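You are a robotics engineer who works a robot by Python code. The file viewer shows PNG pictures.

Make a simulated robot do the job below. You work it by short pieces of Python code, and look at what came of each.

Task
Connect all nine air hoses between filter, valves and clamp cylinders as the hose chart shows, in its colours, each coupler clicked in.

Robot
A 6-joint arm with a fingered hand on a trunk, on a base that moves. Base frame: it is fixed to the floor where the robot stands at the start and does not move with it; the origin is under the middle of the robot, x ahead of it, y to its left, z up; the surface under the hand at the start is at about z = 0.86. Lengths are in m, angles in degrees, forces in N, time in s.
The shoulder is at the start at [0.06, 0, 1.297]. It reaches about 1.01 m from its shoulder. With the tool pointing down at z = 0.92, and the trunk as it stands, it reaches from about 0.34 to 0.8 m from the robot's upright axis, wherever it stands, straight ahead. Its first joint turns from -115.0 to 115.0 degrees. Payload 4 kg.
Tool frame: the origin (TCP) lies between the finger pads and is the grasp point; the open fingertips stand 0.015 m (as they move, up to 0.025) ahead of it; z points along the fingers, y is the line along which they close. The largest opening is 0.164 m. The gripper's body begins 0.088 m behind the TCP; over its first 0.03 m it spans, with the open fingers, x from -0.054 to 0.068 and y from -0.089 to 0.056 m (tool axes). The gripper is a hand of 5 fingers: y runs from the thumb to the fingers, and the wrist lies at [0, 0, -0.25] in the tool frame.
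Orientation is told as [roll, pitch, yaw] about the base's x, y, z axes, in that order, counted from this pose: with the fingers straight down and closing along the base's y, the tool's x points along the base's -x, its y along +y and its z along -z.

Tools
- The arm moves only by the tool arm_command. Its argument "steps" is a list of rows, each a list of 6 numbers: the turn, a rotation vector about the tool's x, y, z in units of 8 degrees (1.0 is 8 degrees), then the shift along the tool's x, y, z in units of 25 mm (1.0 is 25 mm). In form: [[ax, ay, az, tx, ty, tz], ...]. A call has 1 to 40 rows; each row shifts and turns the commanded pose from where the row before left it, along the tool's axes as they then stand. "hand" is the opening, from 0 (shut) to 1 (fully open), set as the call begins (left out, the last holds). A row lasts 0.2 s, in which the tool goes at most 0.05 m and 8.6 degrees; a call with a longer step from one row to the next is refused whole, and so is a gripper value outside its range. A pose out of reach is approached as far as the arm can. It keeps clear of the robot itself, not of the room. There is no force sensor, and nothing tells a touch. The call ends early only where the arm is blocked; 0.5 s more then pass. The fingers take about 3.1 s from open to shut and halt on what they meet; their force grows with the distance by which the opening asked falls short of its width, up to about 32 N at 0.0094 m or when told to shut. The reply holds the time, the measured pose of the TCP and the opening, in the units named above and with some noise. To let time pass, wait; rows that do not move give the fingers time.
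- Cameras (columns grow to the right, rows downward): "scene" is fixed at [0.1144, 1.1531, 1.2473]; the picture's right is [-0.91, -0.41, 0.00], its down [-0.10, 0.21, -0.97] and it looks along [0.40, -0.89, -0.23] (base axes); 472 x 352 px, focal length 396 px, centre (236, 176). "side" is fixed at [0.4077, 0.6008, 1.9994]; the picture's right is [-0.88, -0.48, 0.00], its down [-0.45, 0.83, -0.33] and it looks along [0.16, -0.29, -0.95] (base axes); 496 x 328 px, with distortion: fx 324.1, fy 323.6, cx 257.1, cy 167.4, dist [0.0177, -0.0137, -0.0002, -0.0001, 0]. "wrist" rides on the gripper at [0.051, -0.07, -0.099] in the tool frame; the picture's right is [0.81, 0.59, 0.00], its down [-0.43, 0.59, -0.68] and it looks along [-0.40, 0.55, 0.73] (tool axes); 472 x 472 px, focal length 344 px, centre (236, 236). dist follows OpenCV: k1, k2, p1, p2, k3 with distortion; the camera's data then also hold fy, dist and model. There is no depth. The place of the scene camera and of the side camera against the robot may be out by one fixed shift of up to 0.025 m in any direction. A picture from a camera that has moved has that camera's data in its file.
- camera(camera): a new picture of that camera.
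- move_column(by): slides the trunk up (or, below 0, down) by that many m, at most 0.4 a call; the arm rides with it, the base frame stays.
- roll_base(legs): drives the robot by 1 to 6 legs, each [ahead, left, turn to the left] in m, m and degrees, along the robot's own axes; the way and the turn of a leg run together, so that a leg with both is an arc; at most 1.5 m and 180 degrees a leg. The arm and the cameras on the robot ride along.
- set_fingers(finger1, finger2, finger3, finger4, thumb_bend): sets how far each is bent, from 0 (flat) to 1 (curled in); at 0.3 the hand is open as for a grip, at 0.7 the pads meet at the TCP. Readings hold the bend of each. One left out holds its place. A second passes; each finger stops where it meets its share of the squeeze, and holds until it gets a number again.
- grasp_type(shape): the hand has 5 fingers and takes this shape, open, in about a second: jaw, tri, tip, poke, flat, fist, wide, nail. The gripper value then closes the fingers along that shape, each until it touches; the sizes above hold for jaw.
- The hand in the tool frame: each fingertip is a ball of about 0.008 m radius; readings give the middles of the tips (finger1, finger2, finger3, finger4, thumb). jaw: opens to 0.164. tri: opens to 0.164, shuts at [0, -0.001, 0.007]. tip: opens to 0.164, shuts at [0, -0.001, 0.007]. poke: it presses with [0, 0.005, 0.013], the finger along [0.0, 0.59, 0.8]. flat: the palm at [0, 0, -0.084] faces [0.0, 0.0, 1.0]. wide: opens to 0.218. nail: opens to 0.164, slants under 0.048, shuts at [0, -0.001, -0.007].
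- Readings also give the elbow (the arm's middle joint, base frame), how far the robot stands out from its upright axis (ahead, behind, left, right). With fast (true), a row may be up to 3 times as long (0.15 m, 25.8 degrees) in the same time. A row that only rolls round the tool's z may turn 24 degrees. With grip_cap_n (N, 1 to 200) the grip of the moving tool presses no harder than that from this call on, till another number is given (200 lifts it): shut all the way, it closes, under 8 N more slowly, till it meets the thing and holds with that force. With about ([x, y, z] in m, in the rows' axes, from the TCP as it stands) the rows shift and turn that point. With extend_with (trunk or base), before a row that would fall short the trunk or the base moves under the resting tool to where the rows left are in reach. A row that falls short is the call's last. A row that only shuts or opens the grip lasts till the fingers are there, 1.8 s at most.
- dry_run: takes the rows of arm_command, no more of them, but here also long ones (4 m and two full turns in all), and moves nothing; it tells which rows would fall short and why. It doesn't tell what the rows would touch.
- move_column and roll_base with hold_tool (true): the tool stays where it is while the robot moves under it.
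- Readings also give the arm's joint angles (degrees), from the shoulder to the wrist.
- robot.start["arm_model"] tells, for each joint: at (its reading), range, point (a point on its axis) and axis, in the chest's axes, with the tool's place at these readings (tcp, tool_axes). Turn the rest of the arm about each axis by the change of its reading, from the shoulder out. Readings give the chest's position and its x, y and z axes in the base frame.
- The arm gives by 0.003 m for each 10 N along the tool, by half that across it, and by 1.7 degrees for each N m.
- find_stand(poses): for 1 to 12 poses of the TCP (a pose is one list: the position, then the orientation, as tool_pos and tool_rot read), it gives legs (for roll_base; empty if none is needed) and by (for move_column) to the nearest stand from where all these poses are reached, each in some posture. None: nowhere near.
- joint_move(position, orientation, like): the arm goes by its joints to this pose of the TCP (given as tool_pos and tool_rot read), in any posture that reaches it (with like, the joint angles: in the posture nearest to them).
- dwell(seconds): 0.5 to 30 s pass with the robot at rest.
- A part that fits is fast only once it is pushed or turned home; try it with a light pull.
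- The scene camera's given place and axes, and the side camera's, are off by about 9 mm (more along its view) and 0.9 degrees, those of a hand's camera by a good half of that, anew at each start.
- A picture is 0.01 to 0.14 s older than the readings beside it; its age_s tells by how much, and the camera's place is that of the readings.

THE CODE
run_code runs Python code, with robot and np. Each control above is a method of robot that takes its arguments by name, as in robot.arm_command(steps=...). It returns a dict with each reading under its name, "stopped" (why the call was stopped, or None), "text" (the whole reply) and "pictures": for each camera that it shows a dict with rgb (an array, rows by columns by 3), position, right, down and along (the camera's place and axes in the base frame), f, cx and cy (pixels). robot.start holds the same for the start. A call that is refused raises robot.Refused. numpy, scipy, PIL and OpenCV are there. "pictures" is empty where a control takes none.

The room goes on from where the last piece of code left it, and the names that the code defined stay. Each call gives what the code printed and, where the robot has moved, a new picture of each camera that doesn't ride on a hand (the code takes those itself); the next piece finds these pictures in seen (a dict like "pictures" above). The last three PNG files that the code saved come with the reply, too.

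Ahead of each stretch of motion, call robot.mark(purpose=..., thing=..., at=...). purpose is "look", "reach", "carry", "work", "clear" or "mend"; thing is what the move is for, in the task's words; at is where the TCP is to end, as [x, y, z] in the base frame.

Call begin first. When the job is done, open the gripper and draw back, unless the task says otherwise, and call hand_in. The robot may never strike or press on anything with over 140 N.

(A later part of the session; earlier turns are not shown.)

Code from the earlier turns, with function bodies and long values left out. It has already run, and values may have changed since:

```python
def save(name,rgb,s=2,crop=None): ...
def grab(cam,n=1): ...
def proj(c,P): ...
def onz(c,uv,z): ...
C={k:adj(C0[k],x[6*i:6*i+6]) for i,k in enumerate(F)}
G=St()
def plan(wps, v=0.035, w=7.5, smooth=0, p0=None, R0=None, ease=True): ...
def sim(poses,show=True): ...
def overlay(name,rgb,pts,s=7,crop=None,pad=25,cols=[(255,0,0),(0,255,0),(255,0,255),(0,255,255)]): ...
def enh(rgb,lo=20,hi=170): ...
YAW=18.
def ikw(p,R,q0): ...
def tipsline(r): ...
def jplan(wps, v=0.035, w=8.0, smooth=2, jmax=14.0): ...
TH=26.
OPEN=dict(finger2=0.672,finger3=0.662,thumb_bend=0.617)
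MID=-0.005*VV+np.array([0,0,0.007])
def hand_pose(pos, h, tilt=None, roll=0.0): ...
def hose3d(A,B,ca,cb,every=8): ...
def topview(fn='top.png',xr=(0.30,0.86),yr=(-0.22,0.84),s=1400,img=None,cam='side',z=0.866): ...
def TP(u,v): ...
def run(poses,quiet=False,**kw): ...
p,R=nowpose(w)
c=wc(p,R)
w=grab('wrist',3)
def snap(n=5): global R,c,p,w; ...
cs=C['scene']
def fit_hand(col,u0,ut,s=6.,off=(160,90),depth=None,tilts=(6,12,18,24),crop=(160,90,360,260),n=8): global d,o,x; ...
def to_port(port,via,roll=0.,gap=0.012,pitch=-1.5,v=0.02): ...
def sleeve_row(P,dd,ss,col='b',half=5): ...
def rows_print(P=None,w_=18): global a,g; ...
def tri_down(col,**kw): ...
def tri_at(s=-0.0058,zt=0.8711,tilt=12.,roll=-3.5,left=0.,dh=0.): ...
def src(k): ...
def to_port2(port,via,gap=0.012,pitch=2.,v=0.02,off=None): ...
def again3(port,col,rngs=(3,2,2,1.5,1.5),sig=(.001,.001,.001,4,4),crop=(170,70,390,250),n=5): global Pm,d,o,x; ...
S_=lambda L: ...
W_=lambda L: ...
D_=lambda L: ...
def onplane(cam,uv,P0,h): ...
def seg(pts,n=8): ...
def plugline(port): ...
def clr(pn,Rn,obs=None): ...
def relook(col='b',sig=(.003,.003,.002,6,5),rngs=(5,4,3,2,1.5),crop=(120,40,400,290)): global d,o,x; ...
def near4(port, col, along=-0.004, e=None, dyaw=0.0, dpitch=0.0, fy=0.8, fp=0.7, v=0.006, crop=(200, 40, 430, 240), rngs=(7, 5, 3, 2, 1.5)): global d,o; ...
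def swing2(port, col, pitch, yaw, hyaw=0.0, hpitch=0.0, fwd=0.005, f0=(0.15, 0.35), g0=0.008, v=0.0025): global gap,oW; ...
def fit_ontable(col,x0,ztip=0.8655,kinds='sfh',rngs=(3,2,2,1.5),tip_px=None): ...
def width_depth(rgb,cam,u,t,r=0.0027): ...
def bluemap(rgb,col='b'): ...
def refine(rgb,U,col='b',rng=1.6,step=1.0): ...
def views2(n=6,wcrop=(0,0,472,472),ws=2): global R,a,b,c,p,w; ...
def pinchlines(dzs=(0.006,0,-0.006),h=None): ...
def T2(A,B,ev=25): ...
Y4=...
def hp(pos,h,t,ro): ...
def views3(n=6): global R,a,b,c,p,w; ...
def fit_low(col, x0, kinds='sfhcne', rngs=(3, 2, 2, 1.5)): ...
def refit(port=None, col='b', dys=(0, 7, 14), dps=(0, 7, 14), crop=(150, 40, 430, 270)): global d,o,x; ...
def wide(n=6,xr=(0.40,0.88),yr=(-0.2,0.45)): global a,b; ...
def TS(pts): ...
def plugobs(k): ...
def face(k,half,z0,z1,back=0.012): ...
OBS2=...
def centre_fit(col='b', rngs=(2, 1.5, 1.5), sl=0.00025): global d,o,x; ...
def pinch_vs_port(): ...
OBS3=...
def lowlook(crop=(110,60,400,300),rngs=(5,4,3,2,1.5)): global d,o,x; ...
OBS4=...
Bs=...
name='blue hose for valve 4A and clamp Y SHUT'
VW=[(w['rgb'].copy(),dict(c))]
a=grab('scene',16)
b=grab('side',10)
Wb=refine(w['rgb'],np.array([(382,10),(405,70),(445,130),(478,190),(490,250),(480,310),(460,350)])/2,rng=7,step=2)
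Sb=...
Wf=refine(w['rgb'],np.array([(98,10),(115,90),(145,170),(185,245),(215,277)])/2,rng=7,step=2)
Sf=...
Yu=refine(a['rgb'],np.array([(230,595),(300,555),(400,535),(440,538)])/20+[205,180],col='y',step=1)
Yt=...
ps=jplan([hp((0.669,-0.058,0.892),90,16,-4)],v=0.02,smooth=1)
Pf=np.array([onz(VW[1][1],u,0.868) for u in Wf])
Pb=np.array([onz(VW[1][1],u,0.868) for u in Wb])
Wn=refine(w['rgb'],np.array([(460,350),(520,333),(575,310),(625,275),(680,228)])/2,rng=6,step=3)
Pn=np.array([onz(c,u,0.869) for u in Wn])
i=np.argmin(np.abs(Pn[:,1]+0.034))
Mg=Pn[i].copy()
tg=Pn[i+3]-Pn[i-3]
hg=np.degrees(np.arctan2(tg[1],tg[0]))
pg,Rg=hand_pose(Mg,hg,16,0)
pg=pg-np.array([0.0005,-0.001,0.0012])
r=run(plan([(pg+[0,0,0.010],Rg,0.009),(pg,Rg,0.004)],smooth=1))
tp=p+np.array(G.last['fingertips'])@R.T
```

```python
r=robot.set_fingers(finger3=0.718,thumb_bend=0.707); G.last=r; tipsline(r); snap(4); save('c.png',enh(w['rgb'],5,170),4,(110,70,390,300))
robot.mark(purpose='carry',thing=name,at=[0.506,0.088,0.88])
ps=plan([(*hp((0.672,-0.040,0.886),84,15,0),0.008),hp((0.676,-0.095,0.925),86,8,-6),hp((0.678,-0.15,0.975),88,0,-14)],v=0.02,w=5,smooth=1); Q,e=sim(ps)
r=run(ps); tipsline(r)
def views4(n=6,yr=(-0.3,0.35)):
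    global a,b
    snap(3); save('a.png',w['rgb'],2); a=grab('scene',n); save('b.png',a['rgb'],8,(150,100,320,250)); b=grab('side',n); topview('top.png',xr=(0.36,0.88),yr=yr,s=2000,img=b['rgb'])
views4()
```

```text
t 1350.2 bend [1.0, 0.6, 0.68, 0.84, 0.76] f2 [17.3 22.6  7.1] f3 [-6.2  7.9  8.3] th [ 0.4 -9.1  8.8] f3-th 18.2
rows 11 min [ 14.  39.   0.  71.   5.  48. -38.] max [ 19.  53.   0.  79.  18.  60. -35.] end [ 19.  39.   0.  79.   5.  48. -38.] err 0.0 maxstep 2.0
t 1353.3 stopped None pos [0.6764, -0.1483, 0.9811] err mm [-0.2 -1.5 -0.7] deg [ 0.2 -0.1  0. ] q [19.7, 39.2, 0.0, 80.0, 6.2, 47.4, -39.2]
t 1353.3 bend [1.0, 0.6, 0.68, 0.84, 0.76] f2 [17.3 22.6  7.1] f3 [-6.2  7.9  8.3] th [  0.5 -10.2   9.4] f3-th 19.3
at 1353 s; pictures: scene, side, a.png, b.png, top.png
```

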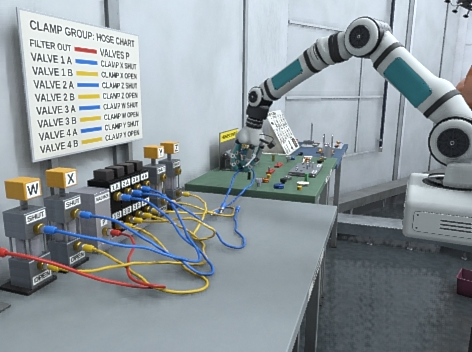

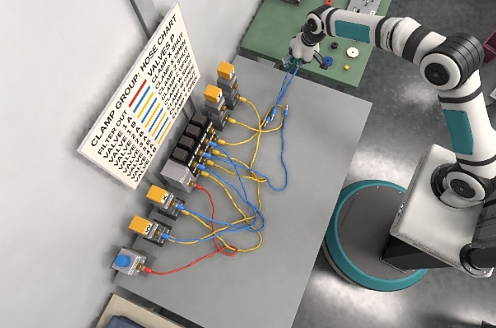

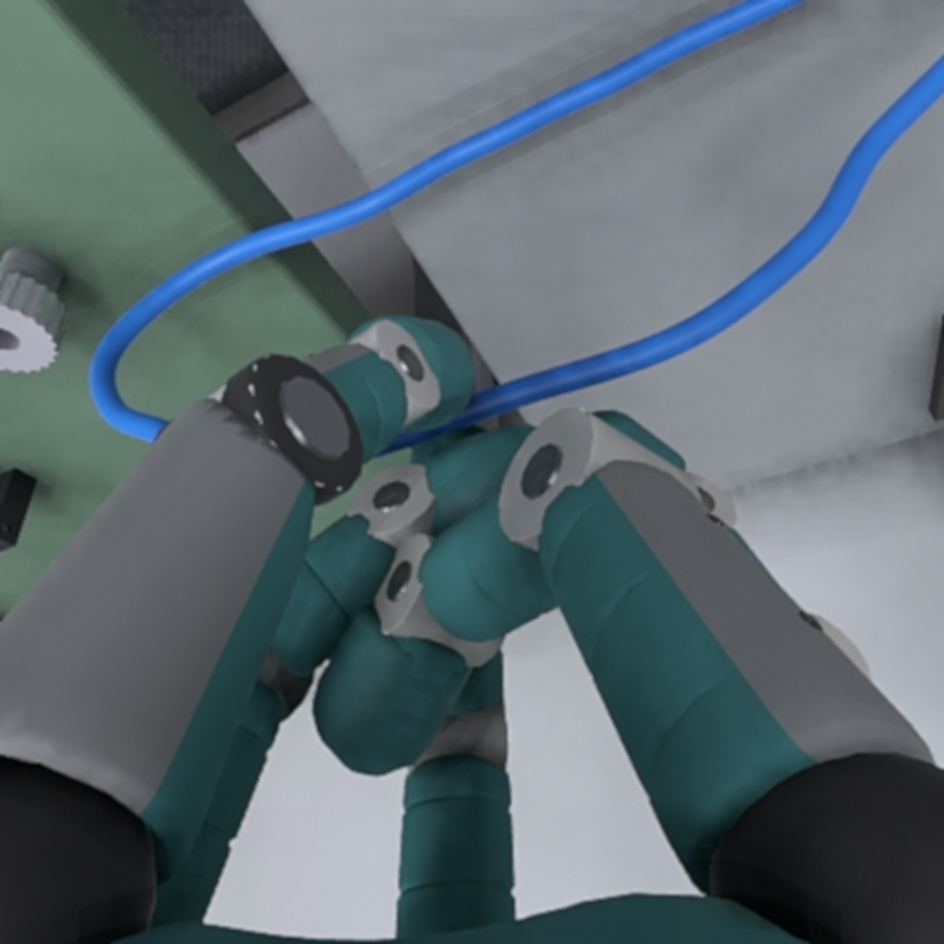

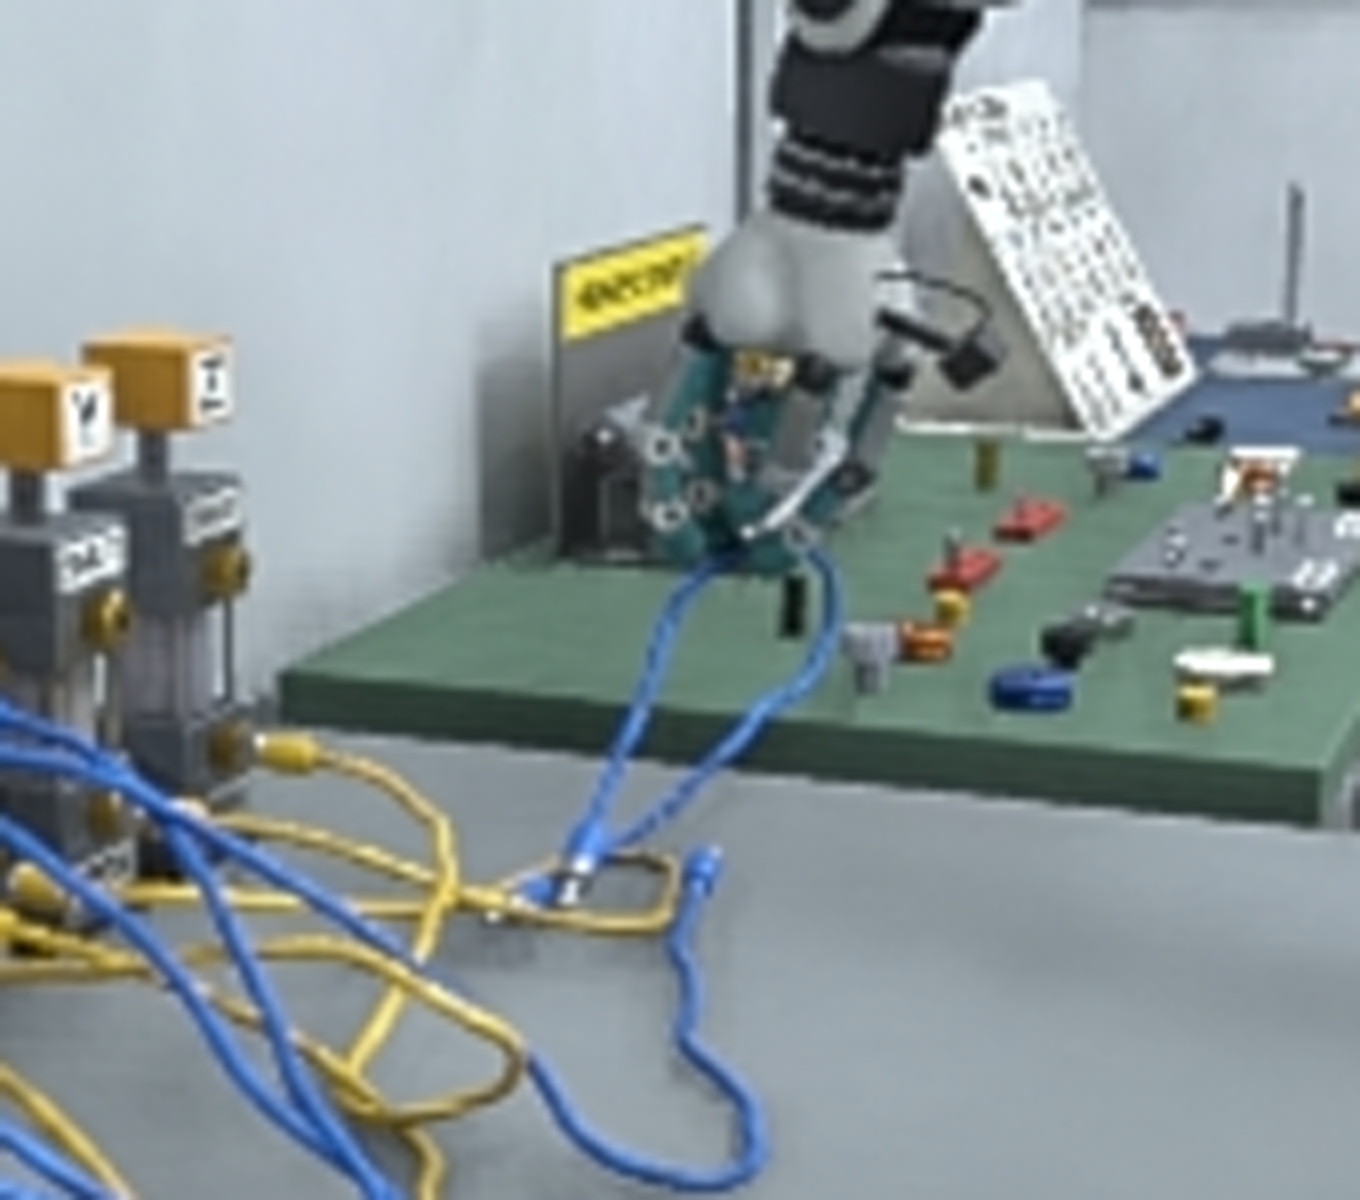

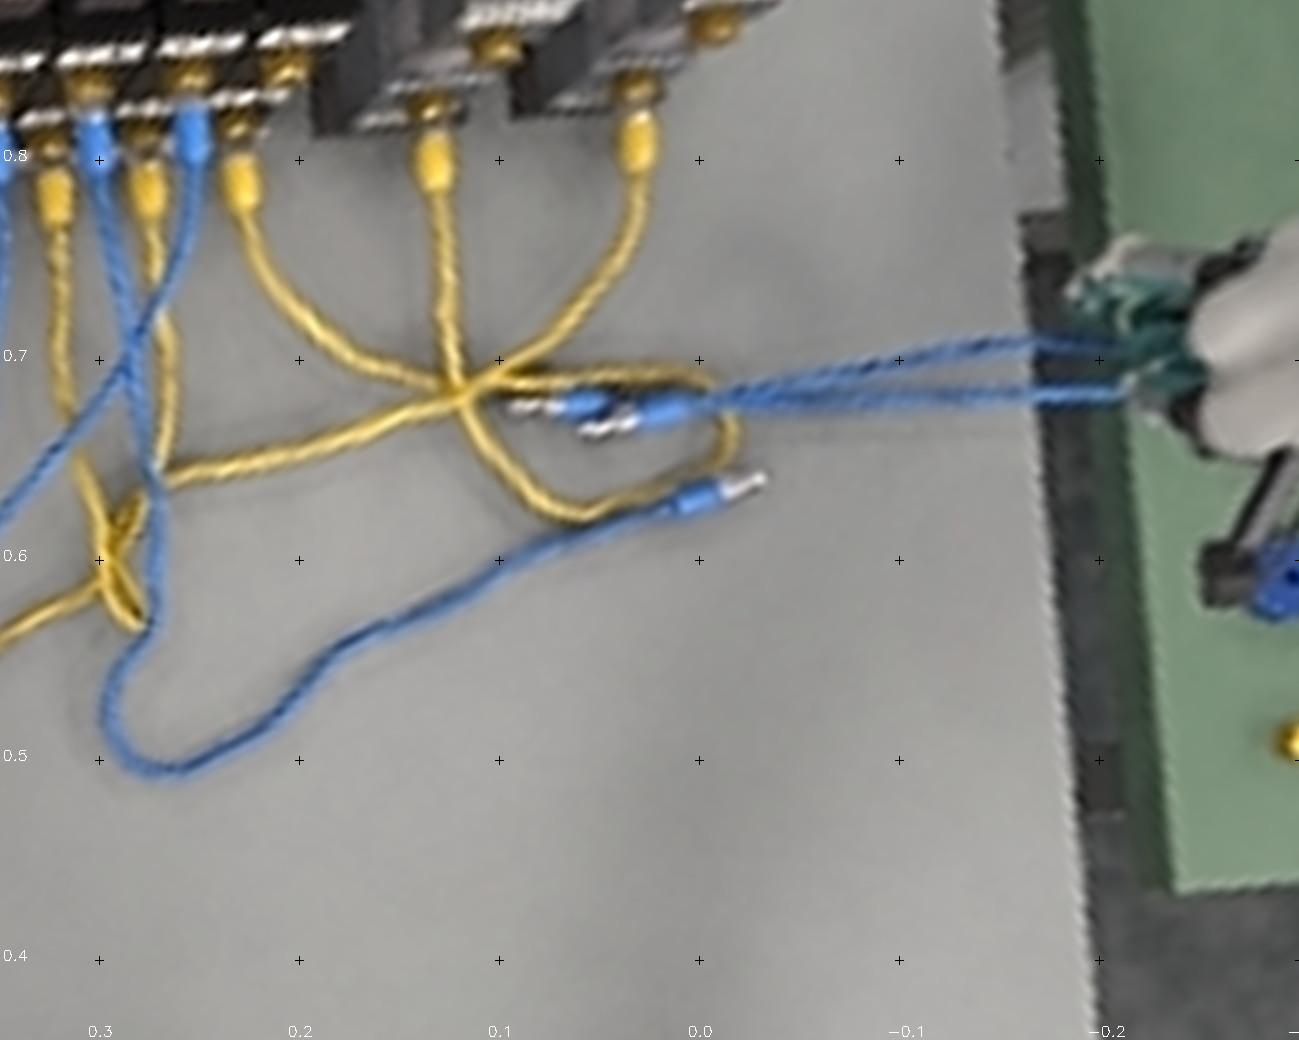

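```python
import inspect
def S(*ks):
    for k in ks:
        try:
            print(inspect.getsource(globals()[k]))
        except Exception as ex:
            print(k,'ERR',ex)
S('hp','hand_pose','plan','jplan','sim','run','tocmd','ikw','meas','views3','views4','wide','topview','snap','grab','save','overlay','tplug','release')
```

```text
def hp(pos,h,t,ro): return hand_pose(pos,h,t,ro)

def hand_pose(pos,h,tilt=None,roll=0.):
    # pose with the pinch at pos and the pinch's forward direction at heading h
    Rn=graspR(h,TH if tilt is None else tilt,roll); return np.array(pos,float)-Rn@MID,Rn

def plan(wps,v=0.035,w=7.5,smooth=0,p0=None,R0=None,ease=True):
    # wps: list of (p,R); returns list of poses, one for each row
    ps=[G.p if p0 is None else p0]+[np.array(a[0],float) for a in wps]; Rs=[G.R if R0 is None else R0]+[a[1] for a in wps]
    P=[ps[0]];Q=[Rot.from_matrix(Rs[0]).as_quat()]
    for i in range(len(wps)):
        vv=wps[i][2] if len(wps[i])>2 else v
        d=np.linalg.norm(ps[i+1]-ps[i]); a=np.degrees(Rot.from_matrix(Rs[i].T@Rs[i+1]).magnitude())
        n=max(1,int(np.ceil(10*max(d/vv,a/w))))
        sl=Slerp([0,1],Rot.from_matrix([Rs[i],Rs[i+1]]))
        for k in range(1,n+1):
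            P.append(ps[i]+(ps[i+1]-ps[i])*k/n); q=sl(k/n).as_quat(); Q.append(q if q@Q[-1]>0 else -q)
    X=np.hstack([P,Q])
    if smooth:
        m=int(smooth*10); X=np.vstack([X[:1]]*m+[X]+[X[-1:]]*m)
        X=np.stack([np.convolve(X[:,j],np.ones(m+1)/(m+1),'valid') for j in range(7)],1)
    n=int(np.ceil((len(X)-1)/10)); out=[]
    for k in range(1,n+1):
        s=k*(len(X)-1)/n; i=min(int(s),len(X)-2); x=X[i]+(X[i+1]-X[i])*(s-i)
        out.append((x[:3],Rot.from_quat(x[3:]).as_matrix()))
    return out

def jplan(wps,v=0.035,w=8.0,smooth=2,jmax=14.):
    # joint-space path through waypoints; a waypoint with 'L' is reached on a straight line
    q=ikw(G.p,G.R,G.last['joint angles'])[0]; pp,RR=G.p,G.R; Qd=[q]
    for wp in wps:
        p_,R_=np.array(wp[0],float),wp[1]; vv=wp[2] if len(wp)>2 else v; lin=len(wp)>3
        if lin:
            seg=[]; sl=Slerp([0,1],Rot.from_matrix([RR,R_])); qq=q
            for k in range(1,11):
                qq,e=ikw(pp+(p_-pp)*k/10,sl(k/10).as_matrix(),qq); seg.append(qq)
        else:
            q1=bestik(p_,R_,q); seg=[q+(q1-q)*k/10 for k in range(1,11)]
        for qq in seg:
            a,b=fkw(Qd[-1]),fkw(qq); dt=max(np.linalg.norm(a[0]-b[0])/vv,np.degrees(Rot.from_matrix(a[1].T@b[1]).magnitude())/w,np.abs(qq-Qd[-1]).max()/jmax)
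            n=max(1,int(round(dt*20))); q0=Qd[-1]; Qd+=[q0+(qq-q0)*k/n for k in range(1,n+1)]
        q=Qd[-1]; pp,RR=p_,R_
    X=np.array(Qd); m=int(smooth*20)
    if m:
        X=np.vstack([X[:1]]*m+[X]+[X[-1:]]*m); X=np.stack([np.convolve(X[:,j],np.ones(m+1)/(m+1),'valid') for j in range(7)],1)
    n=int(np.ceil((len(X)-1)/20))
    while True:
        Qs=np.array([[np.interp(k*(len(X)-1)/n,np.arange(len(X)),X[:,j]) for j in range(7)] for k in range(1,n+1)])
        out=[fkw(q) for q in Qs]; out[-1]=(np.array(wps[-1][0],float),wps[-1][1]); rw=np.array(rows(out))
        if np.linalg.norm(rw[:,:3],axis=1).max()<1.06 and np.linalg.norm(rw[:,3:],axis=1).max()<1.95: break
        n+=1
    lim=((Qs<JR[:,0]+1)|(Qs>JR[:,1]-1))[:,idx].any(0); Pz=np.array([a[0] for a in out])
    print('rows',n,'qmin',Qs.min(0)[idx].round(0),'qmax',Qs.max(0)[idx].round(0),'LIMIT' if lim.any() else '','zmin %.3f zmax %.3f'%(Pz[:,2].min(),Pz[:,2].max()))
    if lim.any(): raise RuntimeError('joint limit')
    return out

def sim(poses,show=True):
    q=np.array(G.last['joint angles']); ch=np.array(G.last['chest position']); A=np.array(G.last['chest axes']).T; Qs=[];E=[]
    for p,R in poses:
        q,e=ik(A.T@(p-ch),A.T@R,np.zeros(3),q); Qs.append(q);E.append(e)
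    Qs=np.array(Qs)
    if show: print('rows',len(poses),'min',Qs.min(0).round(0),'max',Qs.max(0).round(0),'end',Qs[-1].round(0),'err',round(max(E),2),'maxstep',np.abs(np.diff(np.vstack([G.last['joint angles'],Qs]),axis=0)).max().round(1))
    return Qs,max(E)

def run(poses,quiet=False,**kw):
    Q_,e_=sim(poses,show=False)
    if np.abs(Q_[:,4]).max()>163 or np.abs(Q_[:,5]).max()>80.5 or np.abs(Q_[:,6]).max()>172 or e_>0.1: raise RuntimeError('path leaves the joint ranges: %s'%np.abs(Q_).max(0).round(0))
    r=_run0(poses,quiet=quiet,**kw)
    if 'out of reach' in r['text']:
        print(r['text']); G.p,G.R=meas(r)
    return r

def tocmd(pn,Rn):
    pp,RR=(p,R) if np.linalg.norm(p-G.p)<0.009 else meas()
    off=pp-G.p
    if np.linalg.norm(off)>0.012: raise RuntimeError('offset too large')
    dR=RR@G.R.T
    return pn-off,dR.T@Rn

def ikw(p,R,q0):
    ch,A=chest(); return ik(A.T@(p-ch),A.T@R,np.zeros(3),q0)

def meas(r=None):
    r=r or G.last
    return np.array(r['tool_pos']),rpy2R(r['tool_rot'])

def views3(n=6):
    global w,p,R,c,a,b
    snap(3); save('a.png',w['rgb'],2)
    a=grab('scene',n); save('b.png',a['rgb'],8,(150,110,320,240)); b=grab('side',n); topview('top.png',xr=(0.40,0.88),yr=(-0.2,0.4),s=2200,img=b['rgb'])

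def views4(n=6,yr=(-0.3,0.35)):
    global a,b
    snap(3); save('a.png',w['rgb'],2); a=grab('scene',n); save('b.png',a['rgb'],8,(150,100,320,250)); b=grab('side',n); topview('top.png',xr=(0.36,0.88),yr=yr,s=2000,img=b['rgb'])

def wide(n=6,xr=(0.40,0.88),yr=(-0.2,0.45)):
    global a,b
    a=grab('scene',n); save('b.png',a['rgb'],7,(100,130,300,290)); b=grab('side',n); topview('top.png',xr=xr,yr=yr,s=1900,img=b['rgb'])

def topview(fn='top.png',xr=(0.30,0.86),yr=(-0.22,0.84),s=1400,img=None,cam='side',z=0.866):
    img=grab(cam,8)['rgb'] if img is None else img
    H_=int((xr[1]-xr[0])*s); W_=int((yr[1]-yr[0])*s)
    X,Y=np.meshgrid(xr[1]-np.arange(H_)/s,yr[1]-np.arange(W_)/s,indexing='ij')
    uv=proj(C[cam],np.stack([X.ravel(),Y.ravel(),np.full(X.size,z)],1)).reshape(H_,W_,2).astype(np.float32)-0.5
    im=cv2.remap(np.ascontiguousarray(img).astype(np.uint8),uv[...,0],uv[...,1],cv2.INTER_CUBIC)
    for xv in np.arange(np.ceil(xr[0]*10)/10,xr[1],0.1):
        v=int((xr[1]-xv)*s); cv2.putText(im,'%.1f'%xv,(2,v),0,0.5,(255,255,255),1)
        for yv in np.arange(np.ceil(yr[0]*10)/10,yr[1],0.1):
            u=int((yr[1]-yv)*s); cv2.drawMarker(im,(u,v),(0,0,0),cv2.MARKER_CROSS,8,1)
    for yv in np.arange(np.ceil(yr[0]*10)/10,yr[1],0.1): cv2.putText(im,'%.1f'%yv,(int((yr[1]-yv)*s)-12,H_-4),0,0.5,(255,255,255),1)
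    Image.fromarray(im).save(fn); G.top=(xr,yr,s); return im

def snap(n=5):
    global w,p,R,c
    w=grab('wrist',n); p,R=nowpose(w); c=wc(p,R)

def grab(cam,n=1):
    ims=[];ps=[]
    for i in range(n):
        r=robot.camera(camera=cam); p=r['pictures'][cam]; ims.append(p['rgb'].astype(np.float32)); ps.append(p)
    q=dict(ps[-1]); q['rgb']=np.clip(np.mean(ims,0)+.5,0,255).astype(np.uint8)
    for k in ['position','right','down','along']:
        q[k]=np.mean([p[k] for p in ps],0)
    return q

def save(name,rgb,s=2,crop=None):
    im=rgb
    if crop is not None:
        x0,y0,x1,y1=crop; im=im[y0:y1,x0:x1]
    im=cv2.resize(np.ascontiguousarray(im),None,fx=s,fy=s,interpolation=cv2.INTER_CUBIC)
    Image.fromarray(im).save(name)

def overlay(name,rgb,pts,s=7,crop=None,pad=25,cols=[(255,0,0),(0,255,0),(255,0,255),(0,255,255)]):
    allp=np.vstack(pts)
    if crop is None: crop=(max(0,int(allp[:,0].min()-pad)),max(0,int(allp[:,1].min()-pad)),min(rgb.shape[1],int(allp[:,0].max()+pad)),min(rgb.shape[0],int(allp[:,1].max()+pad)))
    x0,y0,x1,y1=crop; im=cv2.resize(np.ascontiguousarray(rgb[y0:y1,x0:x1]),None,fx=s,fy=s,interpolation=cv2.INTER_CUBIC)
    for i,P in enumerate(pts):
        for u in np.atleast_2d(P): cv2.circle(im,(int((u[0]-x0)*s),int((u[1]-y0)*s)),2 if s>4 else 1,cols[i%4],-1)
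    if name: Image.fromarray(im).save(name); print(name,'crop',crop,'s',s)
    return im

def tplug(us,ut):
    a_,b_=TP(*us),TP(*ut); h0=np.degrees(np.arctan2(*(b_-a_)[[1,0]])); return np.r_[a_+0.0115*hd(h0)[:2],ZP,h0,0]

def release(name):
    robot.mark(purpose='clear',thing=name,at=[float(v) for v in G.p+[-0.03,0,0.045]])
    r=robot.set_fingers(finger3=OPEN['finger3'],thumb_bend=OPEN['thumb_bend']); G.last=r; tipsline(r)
at 1353 s; pictures: none, as the robot has not moved
```

```python
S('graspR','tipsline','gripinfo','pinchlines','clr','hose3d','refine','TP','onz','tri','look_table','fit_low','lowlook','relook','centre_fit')
views4()
print(G.p, G.last['joint angles']); print(MID, OPEN)
```

```text
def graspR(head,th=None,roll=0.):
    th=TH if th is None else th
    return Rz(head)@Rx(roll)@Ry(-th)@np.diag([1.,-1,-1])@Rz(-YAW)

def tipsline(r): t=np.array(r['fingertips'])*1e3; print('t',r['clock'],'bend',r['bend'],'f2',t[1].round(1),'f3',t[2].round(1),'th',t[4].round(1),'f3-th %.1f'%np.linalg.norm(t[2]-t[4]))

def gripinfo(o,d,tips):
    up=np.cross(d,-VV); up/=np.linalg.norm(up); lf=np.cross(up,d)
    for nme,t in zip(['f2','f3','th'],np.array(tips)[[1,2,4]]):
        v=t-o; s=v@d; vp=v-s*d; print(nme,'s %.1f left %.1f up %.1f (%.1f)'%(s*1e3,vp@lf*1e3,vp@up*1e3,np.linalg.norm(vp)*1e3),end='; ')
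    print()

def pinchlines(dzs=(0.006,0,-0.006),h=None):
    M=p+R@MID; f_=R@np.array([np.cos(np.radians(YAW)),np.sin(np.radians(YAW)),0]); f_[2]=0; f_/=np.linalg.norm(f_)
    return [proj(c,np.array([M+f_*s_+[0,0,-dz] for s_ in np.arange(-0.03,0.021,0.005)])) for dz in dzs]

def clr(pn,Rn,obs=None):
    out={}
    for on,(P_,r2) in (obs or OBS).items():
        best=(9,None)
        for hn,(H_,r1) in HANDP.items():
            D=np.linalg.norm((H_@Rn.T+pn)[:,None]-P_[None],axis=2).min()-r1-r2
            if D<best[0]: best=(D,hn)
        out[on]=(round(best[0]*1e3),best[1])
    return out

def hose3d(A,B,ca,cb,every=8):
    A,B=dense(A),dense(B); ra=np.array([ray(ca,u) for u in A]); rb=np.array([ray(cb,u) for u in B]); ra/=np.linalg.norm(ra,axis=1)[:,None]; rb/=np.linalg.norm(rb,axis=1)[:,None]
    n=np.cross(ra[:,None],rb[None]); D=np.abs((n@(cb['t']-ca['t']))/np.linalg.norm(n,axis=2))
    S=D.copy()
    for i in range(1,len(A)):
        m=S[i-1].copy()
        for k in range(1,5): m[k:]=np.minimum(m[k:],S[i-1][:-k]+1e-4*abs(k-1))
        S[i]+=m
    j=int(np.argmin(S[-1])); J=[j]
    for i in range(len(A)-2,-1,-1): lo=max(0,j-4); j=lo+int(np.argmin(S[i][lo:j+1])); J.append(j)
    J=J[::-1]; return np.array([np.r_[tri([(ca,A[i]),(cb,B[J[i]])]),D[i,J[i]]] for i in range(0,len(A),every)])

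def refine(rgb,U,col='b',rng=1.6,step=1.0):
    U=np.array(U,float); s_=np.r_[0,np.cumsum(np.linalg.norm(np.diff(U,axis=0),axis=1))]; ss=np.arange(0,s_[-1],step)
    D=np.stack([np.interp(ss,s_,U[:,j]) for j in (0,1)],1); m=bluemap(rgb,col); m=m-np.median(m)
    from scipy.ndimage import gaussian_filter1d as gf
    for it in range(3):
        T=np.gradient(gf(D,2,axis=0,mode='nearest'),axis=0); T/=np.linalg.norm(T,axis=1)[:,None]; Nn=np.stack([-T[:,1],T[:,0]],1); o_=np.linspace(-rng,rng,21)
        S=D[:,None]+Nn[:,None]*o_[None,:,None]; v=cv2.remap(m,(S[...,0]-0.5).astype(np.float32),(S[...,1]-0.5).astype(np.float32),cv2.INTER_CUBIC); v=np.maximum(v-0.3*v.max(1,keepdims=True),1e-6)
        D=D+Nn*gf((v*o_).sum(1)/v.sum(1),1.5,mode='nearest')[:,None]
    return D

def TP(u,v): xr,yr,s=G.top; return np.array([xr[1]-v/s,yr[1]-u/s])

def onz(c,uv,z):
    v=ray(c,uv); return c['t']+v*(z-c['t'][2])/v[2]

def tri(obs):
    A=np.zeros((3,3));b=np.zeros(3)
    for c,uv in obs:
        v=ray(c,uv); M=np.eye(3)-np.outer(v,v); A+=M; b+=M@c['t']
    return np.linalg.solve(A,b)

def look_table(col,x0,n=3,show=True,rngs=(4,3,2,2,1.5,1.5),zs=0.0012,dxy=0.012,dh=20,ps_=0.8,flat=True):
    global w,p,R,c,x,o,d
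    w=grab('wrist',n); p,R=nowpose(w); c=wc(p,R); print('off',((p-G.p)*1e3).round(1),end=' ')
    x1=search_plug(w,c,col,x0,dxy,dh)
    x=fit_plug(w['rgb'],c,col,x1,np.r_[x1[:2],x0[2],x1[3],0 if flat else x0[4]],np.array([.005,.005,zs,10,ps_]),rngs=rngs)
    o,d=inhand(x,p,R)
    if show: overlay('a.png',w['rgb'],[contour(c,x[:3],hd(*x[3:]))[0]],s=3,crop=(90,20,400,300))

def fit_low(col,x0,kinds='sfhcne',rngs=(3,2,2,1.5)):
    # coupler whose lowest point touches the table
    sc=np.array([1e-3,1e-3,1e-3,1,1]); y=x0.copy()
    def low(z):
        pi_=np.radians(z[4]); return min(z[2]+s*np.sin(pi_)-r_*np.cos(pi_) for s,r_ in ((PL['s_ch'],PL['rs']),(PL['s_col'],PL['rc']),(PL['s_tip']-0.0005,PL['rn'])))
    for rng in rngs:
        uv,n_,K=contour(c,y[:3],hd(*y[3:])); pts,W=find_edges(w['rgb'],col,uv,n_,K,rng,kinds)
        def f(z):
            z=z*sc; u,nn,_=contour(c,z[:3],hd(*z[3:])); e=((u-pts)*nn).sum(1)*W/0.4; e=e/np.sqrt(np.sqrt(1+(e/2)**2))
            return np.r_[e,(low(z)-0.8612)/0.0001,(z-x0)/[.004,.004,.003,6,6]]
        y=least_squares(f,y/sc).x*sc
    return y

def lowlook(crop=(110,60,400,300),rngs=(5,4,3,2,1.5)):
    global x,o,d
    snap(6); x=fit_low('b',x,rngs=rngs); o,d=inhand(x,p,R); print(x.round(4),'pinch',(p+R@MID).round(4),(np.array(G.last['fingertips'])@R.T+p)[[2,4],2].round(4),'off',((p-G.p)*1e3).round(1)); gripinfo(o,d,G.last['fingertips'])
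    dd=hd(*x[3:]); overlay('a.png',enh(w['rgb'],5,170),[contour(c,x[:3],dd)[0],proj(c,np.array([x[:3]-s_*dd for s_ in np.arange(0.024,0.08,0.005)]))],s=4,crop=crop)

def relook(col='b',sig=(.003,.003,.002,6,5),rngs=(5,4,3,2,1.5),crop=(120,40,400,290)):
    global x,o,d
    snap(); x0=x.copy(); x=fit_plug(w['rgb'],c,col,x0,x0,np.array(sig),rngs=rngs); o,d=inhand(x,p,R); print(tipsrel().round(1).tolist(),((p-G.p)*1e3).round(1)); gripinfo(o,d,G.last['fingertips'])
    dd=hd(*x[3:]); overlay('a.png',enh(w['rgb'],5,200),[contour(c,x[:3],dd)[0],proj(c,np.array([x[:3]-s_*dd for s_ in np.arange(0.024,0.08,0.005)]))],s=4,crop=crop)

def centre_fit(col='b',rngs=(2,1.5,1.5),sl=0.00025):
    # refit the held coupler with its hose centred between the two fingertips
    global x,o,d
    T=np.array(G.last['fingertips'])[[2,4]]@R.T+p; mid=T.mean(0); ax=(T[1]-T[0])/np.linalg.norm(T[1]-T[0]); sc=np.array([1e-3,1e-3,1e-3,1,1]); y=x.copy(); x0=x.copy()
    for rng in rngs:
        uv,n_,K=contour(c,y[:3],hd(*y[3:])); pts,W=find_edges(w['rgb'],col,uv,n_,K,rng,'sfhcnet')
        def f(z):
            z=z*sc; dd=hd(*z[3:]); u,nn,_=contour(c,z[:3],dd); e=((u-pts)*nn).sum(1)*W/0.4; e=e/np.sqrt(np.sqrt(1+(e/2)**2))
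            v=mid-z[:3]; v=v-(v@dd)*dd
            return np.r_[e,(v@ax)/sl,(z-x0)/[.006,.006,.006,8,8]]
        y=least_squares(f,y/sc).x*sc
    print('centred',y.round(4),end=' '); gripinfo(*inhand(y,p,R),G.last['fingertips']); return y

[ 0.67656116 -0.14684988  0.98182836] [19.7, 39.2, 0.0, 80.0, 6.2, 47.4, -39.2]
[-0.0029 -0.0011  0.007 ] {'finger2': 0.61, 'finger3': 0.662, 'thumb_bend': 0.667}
at 1353 s; pictures: a.png, b.png, top.png
```

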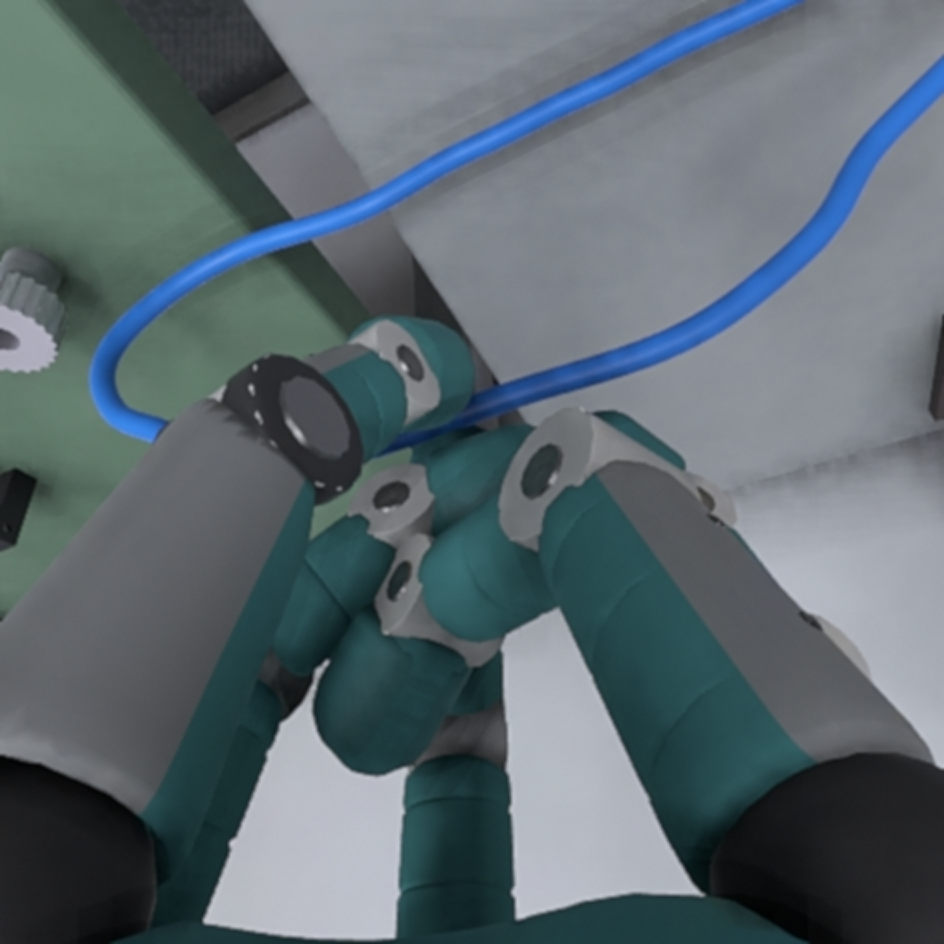

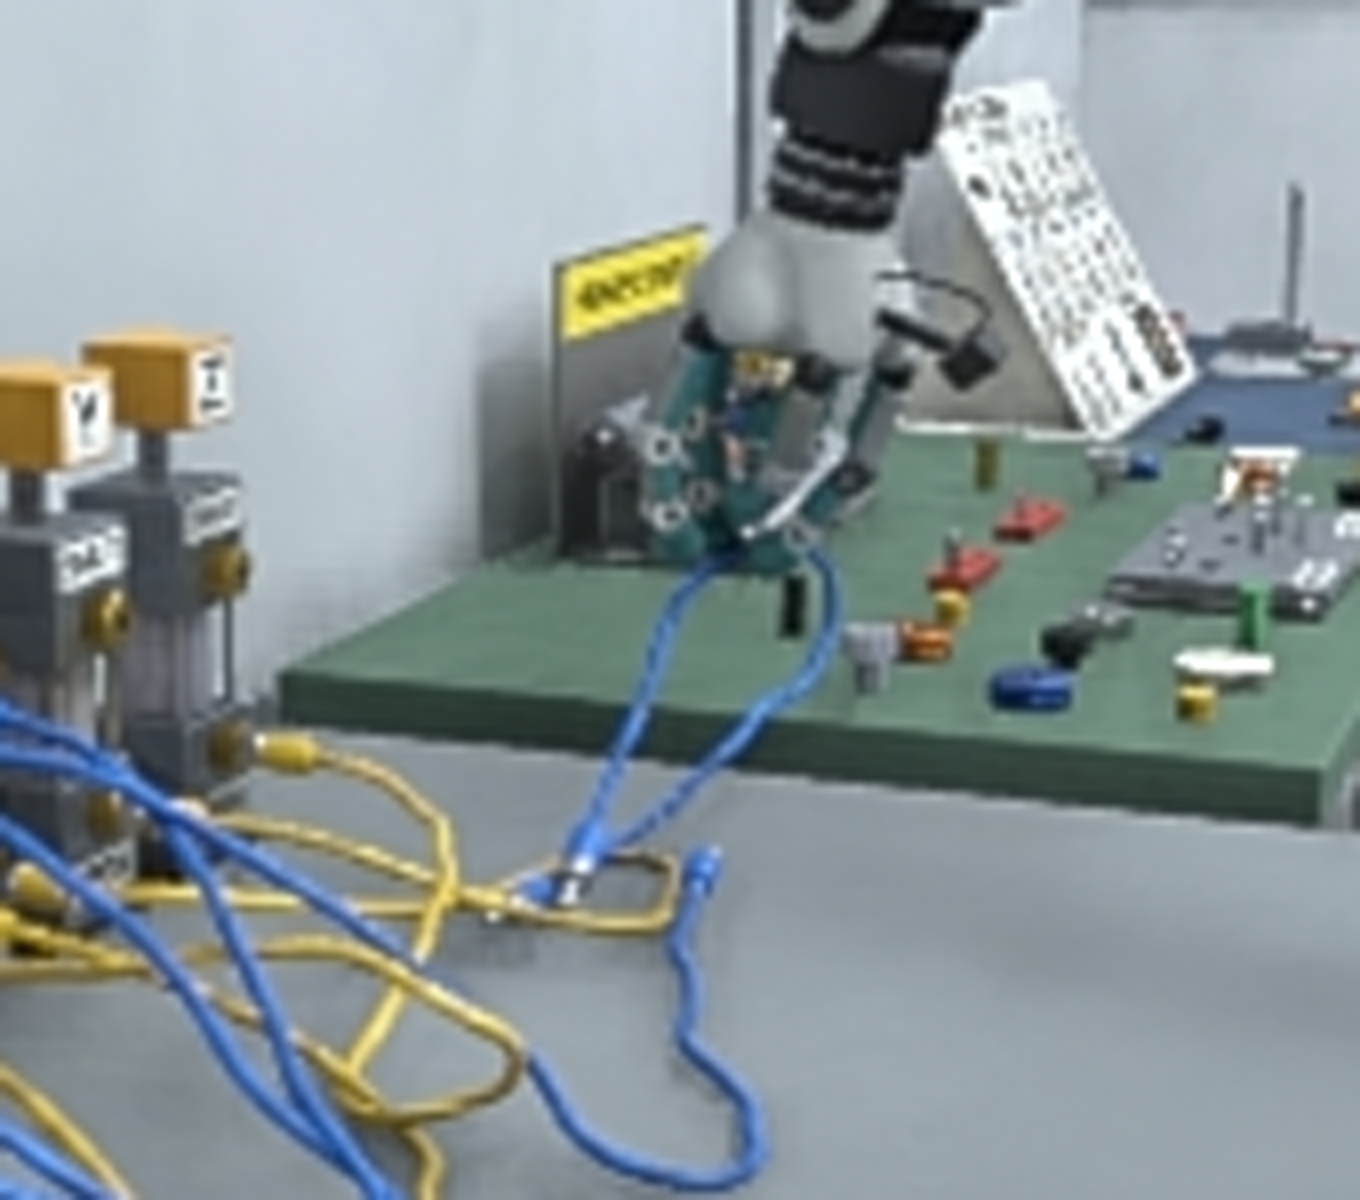

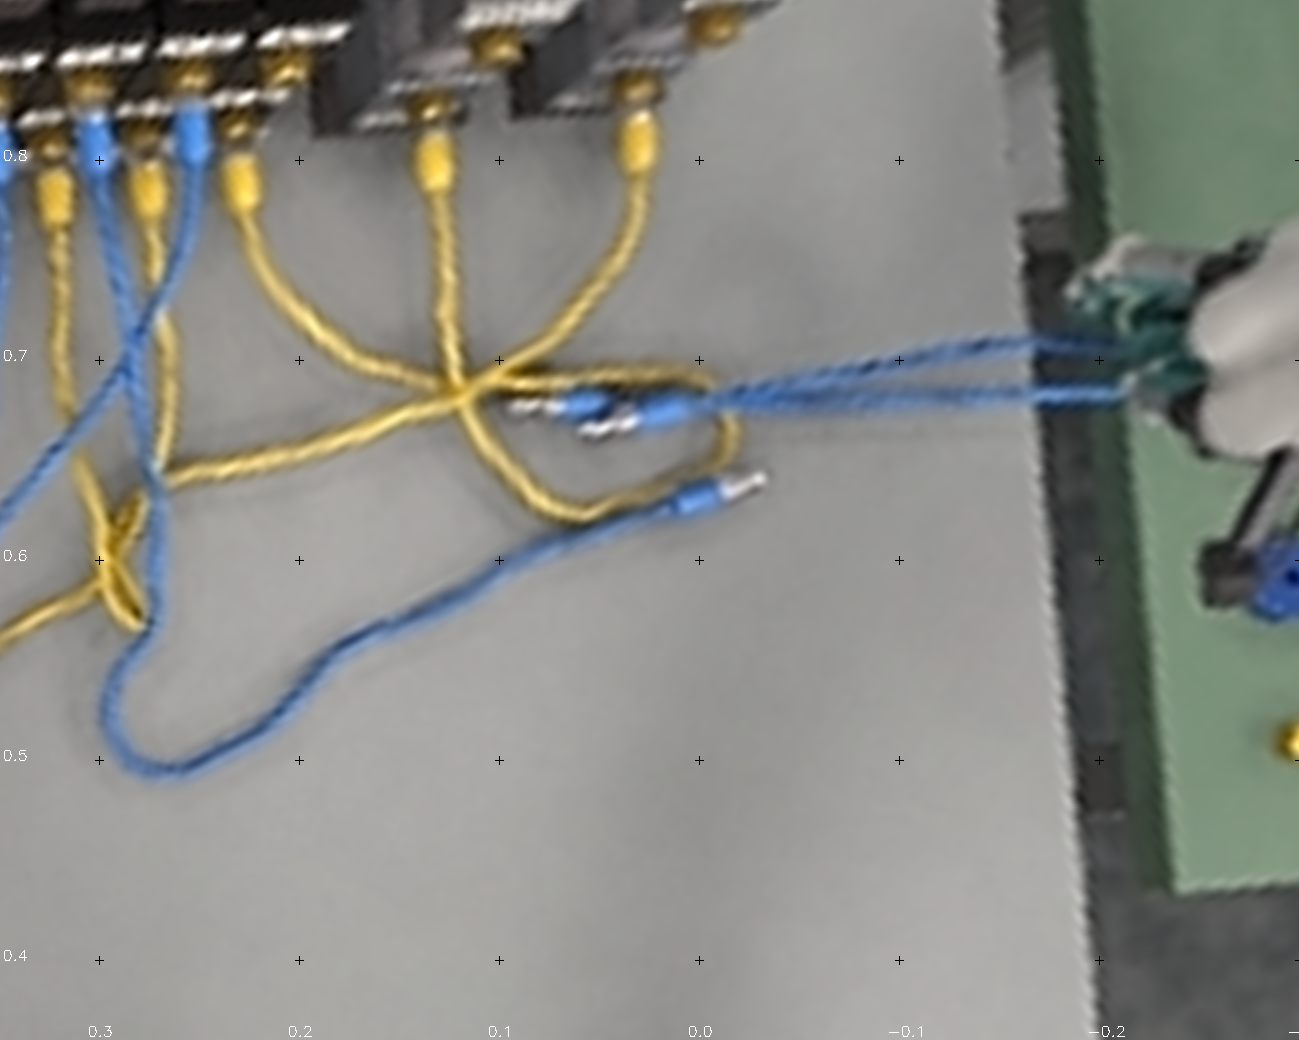

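```python
q=np.array(G.last['joint angles'])
for pos,h,t,ro in [((0.678,-0.15,0.975),88,0,-14),((0.66,-0.09,1.10),80,-5,-20),((0.64,-0.07,1.16),70,-5,-25),((0.56,-0.04,1.18),45,-5,-25),((0.52,0.02,1.18),15,0,-15),((0.52,0.02,1.18),15,10,-10),((0.53,0.08,1.12),-20,10,0),((0.53,0.08,1.12),-20,0,0),((0.51,0.088,1.0),-20,0,0),((0.506,0.088,0.88),-20,10,0)]:
    pn,Rn=hp(pos,h,t,ro); q,e=ikw(pn,Rn,q); print(pos,h,t,ro,q.round(0),round(e,2))
print(TH,YAW)
print({k:list(v.keys()) for k,v in dict(OBS2=OBS2,OBS3=OBS3,OBS4=OBS4).items()})
print(np.round(Y4[::max(1,len(Y4)//25)],3).tolist())
```

```text
(0.678, -0.15, 0.975) 88 0 -14 [ 19.  39.   0.  80.   5.  48. -38.] 0.0
(0.66, -0.09, 1.1) 80 -5 -20 [ 11.  23.   0.  88.  -6.  49. -15.] 0.0
(0.64, -0.07, 1.16) 70 -5 -25 [  8.  15.   0.  91. -13.  51.   2.] 0.0
(0.56, -0.04, 1.18) 45 -5 -25 [  1.   6.   0.  99. -24.  62.  36.] 0.0
(0.52, 0.02, 1.18) 15 0 -15 [ -3.   7.   0.  97. -15.  74.  64.] 0.0
(0.52, 0.02, 1.18) 15 10 -10 [  1.   0.   0. 103.  -7.  64.  58.] 0.0
(0.53, 0.08, 1.12) -20 10 0 [ -4.   6.   0. 105.  -5.  60.  98.] 0.0
(0.53, 0.08, 1.12) -20 0 0 [-2. 12.  0. 97. -0. 71. 94.] 0.0
(0.51, 0.088, 1.0) -20 0 0 [ -3.  17.   0. 109.  -0.  54.  95.] 0.0
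(0.506, 0.088, 0.88) -20 10 0 [ -5.  24.   0. 121. -10.  26. 106.] 0.0
28.0 18.0
{'OBS2': ['1Aplug', '3Aplug', '1Ahose', '3Ahose', 'face'], 'OBS3': ['YC', 'ZO', 'Zface', 'ZSs'], 'OBS4': ['green']}
[[0.75, 0.236, 0.91, 0.0], [0.732, 0.232, 0.911, 0.0], [0.719, 0.22, 0.908, 0.0], [0.707, 0.207, 0.904, 0.0], [0.697, 0.189, 0.899, 0.0], [0.689, 0.167, 0.893, 0.0], [0.684, 0.14, 0.885, 0.0], [0.688, 0.094, 0.876, 0.0], [0.695, 0.043, 0.868, 0.0], [0.695, 0.003, 0.864, 0.0], [0.68, -0.015, 0.863, 0.0]]
at 1353 s; pictures: none, as the robot has not moved
```

```python
pl=jplan([hp((0.665,-0.115,1.05),85,-3,-16),hp((0.64,-0.075,1.13),75,-5,-18)],v=0.022,w=5,smooth=3)
robot.mark(purpose='carry',thing=name,at=[float(v) for v in pl[-1][0]])
r=run(pl); tipsline(r)
snap(3); save('a.png',w['rgb'],2); a=grab('scene',6); save('b.png',a['rgb'],6,(150,50,340,260)); b=grab('side',6); topview('top.png',xr=(0.36,0.88),yr=(-0.3,0.35),s=2000,img=b['rgb'])
```

```text
rows 12 qmin [ 10.  20.  80.  -8.  48. -38.] qmax [19. 39. 87.  5. 56. -8.]  zmin 0.985 zmax 1.136
t 1356.7 stopped None pos [0.639, -0.0733, 1.1335] err mm [-0.1 -2.4 -2.9] deg [ 0.4  0.  -0. ] q [10.3, 19.4, 0.0, 88.1, -7.3, 55.2, -9.2]
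t 1356.7 bend [1.0, 0.6, 0.68, 0.84, 0.76] f2 [17.3 22.6  7.1] f3 [-6.2  7.9  8.3] th [  0.5 -10.2   9.4] f3-th 19.3
at 1359 s; pictures: scene, side, a.png, b.png, top.png
```

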